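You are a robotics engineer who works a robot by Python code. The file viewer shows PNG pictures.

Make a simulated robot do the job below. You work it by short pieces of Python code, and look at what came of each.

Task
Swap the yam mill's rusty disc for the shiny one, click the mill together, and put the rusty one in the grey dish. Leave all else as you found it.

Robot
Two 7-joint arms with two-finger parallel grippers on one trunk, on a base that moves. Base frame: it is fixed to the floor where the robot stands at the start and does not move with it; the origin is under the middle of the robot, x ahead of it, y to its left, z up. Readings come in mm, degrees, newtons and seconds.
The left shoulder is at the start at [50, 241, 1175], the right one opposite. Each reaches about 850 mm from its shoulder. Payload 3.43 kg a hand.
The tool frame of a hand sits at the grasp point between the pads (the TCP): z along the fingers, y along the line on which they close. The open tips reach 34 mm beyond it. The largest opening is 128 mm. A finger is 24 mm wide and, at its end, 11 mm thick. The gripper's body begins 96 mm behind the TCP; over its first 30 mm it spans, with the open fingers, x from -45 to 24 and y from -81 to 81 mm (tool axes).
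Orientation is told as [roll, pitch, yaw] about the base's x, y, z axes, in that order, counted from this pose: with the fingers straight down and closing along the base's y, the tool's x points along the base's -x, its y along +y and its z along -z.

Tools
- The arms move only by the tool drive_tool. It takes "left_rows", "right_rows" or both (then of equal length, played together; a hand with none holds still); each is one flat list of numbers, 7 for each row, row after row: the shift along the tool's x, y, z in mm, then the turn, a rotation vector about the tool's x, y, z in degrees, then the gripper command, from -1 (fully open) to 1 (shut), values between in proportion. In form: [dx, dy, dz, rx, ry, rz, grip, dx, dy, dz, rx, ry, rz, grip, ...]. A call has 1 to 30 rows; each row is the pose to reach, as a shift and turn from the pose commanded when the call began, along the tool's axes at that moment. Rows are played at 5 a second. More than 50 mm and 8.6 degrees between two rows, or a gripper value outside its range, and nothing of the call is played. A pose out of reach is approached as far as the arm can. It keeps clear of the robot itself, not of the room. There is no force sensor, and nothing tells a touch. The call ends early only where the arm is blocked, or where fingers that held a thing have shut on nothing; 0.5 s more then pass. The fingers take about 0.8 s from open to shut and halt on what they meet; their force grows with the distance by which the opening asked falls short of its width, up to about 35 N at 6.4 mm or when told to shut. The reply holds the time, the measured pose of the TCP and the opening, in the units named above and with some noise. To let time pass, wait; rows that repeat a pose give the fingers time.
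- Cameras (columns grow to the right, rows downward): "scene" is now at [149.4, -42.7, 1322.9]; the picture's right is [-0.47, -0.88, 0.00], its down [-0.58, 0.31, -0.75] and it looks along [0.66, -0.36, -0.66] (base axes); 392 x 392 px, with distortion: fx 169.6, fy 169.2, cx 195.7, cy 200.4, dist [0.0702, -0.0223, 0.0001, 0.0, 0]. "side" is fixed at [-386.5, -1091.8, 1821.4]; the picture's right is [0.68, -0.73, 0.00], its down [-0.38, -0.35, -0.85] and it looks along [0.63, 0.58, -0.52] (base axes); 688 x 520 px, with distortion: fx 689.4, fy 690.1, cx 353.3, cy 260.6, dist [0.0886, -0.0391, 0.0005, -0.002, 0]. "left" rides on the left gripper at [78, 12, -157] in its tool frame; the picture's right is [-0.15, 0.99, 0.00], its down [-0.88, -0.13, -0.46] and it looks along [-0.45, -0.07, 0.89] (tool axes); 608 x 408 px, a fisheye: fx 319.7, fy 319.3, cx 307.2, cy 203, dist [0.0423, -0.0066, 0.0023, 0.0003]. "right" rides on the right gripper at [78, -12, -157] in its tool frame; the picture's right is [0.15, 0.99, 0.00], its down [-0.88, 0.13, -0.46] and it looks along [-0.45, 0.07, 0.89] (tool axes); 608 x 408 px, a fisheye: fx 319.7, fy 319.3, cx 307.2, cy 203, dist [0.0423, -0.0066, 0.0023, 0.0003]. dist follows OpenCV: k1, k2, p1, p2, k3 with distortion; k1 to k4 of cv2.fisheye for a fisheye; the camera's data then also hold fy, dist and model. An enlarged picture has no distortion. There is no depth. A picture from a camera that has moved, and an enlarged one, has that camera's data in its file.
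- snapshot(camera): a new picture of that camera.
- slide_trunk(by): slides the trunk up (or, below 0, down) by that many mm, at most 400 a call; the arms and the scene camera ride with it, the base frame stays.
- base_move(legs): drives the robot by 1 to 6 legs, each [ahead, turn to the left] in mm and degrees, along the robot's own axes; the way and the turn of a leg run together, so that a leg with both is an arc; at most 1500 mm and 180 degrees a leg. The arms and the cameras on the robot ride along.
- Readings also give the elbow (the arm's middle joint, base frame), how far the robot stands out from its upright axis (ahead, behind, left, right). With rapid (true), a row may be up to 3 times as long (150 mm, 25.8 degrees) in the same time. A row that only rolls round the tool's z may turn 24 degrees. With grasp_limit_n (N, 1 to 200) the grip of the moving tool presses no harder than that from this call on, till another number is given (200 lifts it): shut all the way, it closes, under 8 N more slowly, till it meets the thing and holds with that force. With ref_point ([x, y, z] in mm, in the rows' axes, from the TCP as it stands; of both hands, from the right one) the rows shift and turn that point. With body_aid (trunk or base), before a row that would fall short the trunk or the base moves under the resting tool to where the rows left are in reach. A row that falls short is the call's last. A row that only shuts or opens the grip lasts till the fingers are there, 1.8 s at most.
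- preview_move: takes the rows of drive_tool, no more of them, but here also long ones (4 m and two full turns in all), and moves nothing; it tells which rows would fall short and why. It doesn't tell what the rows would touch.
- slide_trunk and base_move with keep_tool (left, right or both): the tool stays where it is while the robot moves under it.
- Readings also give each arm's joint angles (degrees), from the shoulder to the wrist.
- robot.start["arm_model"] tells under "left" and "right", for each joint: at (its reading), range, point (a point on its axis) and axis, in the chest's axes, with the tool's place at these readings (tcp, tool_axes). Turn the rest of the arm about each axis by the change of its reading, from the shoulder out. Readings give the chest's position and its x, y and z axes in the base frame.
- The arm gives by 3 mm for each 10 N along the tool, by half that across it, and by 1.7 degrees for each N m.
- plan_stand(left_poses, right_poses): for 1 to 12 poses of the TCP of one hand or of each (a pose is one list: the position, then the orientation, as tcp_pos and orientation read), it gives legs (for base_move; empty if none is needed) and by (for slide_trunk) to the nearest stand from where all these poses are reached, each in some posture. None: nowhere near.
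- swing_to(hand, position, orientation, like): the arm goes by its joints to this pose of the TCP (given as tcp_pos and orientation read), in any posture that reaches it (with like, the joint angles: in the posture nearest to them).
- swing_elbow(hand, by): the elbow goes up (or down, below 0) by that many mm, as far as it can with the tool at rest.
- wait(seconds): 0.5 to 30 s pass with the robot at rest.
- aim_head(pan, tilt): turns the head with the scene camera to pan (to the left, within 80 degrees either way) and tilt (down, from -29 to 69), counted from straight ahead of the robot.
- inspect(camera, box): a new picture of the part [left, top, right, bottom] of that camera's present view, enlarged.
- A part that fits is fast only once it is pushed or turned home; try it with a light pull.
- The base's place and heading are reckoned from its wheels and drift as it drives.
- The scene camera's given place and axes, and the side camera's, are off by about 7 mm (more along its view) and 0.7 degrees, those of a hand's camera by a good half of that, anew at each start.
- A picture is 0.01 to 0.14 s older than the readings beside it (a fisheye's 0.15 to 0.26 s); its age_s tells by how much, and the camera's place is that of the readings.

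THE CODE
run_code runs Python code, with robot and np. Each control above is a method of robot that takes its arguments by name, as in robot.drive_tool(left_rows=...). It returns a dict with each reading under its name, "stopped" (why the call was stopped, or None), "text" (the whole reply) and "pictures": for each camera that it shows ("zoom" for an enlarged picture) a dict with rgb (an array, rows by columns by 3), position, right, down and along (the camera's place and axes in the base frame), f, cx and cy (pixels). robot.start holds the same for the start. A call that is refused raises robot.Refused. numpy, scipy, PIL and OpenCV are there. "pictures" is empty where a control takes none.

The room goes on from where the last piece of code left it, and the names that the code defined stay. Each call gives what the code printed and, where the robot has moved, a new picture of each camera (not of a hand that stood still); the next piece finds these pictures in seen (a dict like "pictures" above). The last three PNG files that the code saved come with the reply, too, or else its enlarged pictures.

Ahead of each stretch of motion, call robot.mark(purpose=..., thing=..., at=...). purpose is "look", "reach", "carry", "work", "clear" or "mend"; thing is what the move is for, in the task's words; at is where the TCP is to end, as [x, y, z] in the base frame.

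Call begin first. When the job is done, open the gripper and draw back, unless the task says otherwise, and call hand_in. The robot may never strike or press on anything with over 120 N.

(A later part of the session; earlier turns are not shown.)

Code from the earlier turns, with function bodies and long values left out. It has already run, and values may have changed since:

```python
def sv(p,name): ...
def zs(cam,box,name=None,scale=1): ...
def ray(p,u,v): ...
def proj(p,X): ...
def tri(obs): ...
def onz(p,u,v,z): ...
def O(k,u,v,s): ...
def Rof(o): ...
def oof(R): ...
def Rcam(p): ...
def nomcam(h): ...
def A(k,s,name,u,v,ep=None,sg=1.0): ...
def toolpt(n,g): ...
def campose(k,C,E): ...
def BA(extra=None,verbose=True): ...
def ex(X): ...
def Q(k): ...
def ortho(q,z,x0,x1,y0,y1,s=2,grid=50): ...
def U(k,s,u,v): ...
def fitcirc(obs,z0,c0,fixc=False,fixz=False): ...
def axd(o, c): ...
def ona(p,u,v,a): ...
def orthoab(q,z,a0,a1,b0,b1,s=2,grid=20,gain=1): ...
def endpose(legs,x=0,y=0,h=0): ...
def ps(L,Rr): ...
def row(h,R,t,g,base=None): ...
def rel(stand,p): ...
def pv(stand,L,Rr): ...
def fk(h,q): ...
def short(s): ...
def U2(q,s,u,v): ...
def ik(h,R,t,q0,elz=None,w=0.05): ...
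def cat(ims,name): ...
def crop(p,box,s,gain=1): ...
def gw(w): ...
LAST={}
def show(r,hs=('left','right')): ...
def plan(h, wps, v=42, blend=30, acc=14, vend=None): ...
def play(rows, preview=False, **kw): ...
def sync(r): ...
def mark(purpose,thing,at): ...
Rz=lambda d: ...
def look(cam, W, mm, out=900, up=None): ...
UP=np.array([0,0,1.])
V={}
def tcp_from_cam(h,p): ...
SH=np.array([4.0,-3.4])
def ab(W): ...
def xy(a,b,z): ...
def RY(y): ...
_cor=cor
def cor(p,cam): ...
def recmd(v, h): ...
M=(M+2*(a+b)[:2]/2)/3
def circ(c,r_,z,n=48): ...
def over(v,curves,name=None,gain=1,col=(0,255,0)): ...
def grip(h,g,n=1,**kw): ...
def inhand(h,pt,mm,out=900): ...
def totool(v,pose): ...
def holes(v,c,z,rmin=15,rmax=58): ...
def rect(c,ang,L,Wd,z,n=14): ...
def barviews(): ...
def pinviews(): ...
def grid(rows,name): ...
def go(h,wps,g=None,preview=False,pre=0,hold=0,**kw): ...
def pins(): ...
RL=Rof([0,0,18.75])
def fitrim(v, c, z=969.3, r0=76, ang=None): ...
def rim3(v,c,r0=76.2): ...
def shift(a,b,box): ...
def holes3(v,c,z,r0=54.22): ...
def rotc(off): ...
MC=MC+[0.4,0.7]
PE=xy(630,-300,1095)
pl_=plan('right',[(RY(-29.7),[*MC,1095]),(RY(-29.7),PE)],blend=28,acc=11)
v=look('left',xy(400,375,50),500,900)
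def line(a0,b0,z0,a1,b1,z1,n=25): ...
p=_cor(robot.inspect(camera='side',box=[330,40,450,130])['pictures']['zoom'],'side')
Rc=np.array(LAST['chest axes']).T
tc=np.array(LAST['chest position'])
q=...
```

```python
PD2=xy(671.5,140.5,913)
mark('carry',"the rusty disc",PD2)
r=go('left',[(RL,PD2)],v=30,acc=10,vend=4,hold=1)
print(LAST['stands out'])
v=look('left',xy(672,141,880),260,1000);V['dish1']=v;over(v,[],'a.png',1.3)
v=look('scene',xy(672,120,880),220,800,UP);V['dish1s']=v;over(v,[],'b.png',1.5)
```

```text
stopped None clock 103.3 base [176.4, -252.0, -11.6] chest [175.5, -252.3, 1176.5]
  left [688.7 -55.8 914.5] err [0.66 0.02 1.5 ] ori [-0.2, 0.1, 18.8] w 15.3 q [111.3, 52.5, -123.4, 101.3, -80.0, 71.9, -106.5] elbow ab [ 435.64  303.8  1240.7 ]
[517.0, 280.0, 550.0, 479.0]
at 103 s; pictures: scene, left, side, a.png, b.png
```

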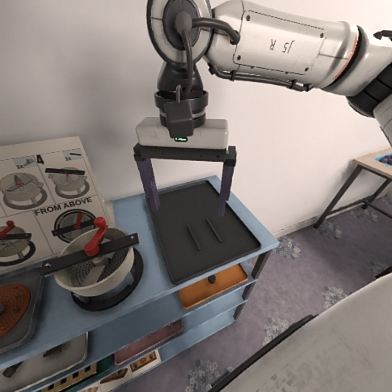

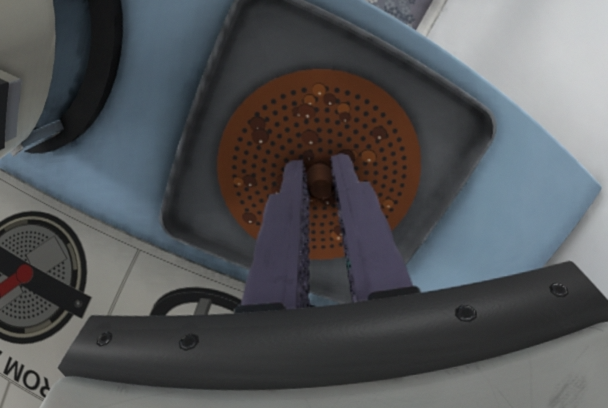

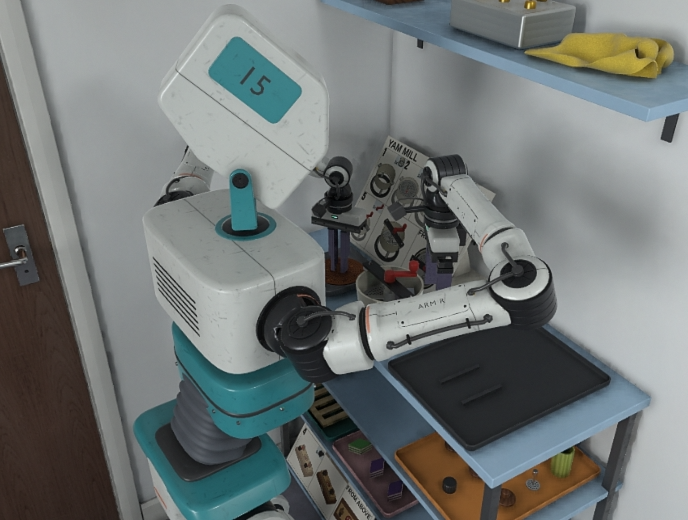

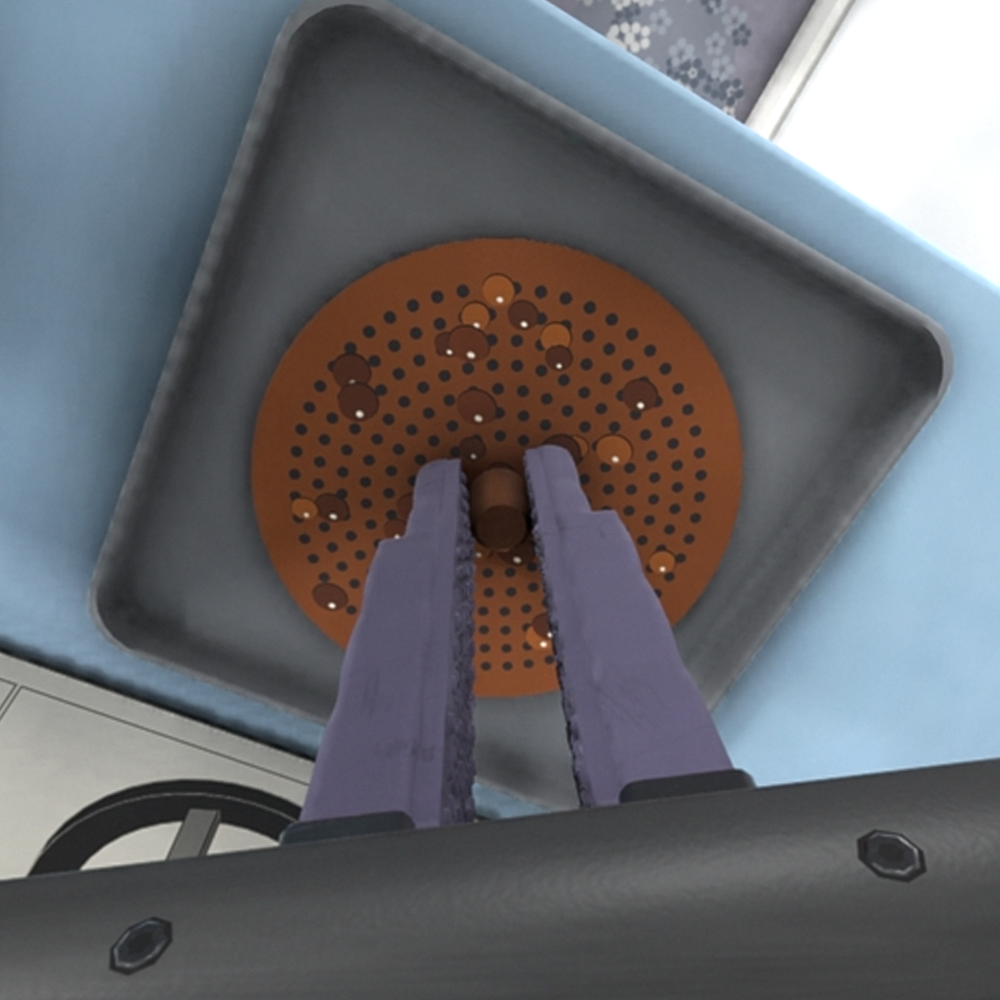

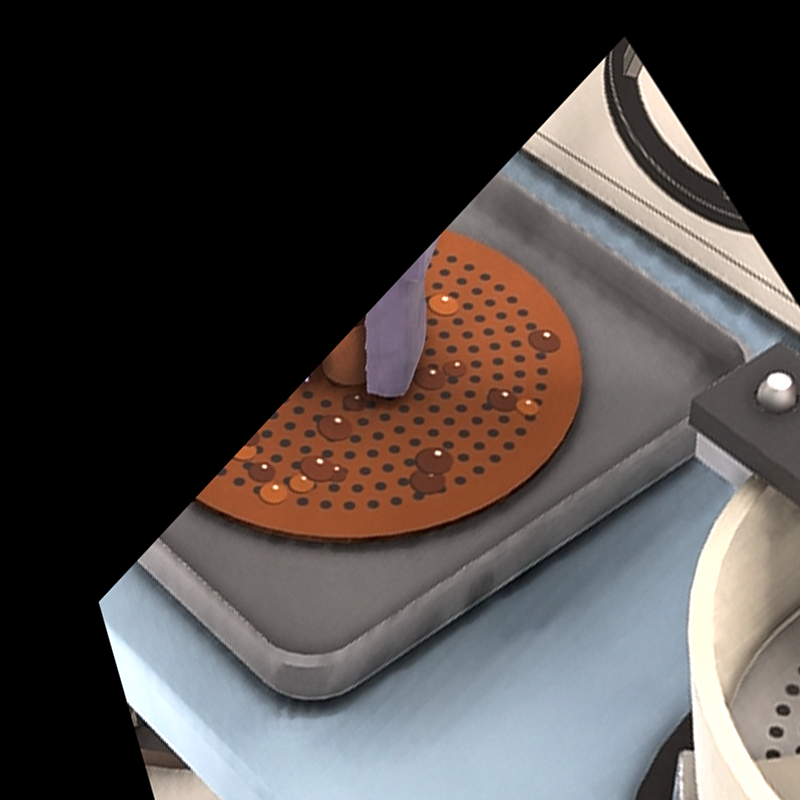

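```python
PE2=xy(678,105,1075)
mark('clear',"the rusty disc",PE2)
grip('left',gw(50))
pl_=plan('left',[(RL,xy(673,136,965)),(RL,PE2)],blend=25,acc=11)
play({'left':[(R,t,gw(50) if t[2]<990 else -1) for R,t in pl_]})
print(LAST['stands out'])
over(look('left',xy(672,141,880),260,900),[],'a.png',1.2)
cat([over(look('scene',[*M,965],230,800,UP),[],gain=1.2),over(look('right',[*M,965],230,800,UP),[],gain=1.4)],'b.png')
```

```text
stopped None clock 104.1 base [176.4, -252.0, -11.6] chest [175.6, -252.4, 1176.3]
  left [687.3 -54.5 911.8] err [-0.74  1.32 -1.2 ] ori [-0.2, 0.1, 18.8] w 50.0 q [111.2, 52.6, -123.5, 101.4, -80.1, 71.7, -106.4] elbow ab [ 435.2   307.11 1240.1 ]
stopped None clock 106.0 base [176.4, -252.0, -11.6] chest [175.7, -252.5, 1176.3]
  left [ 684.2  -91.  1076.5] err [-0.17  0.73  1.5 ] ori [0.0, 0.1, 18.7] w 127.9 q [125.2, 46.8, -113.8, 95.8, -66.5, 90.8, -105.7] elbow ab [ 433.83  280.99 1299.7 ]
[520.0, 280.0, 526.0, 479.0]
at 106 s; pictures: scene, left, side, a.png, b.png
```

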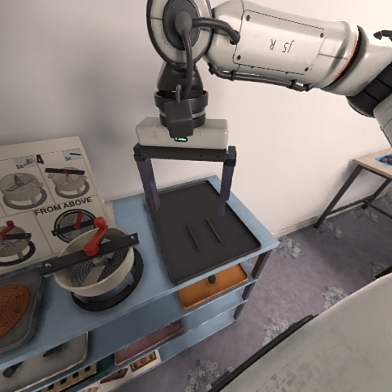

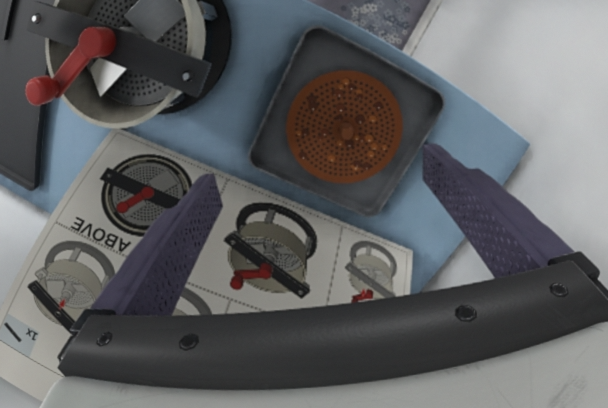

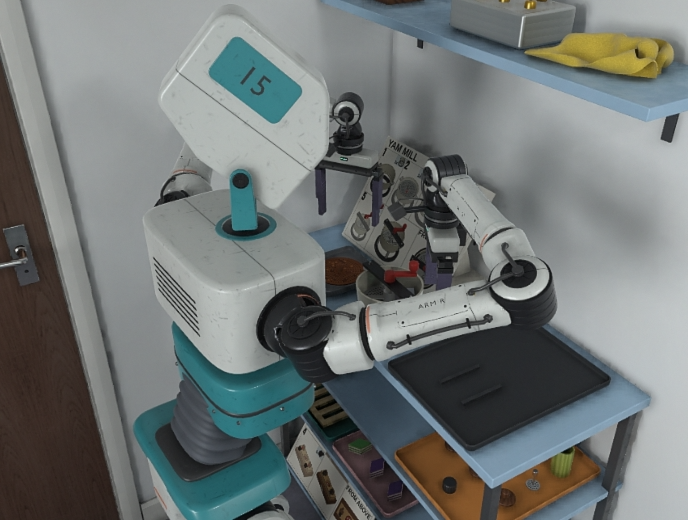

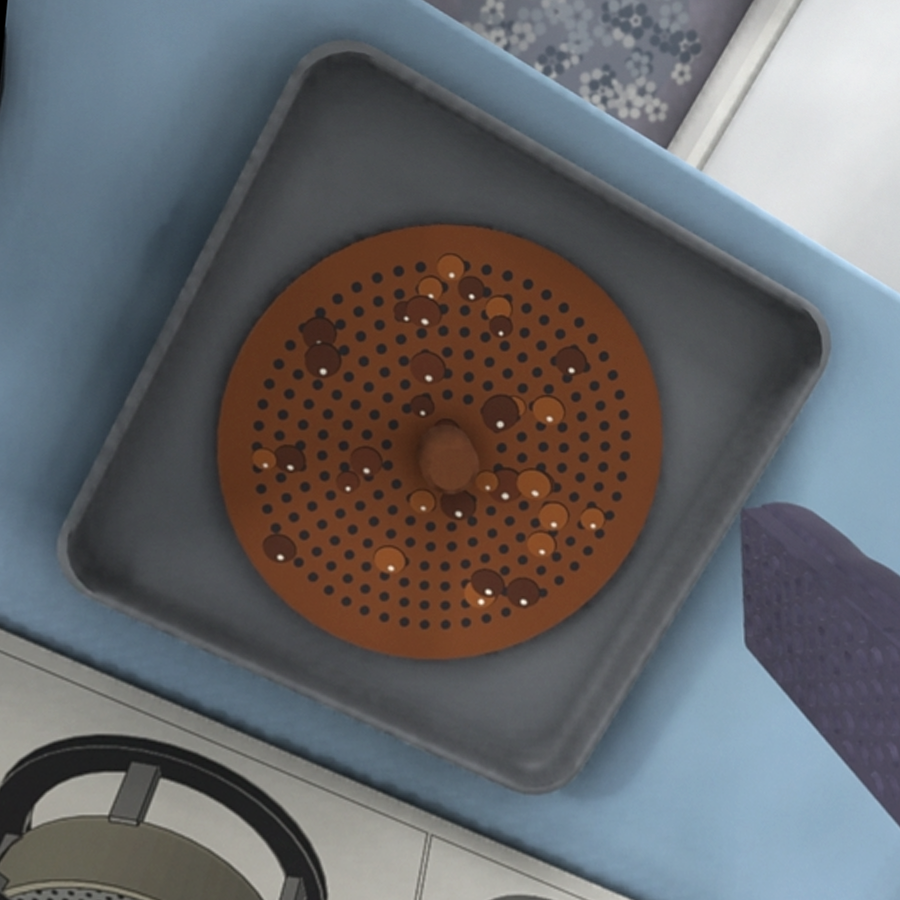

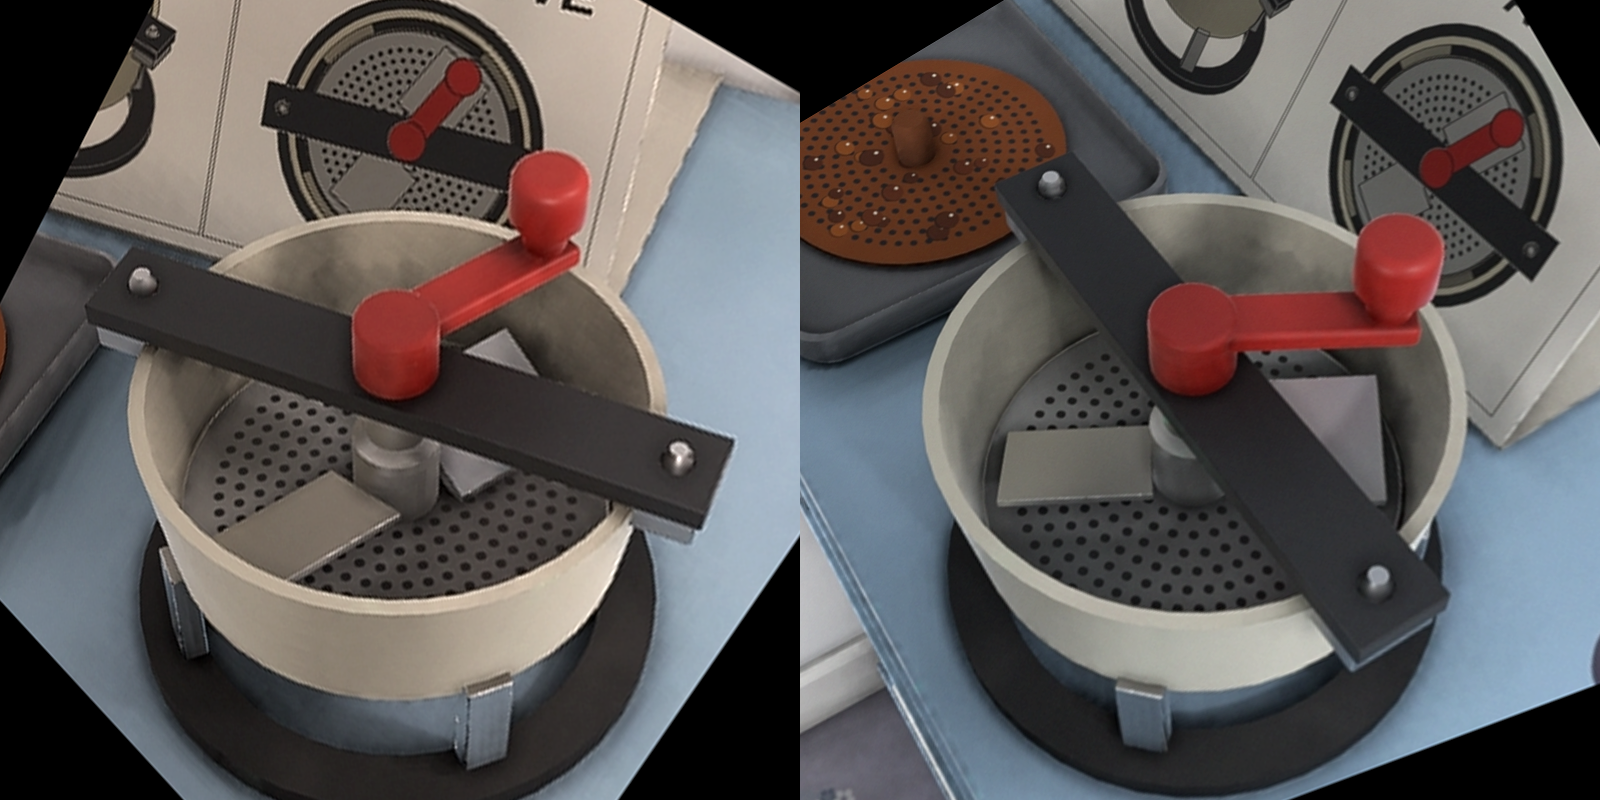

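Request:
hand_in()

```text
Handed in.
```

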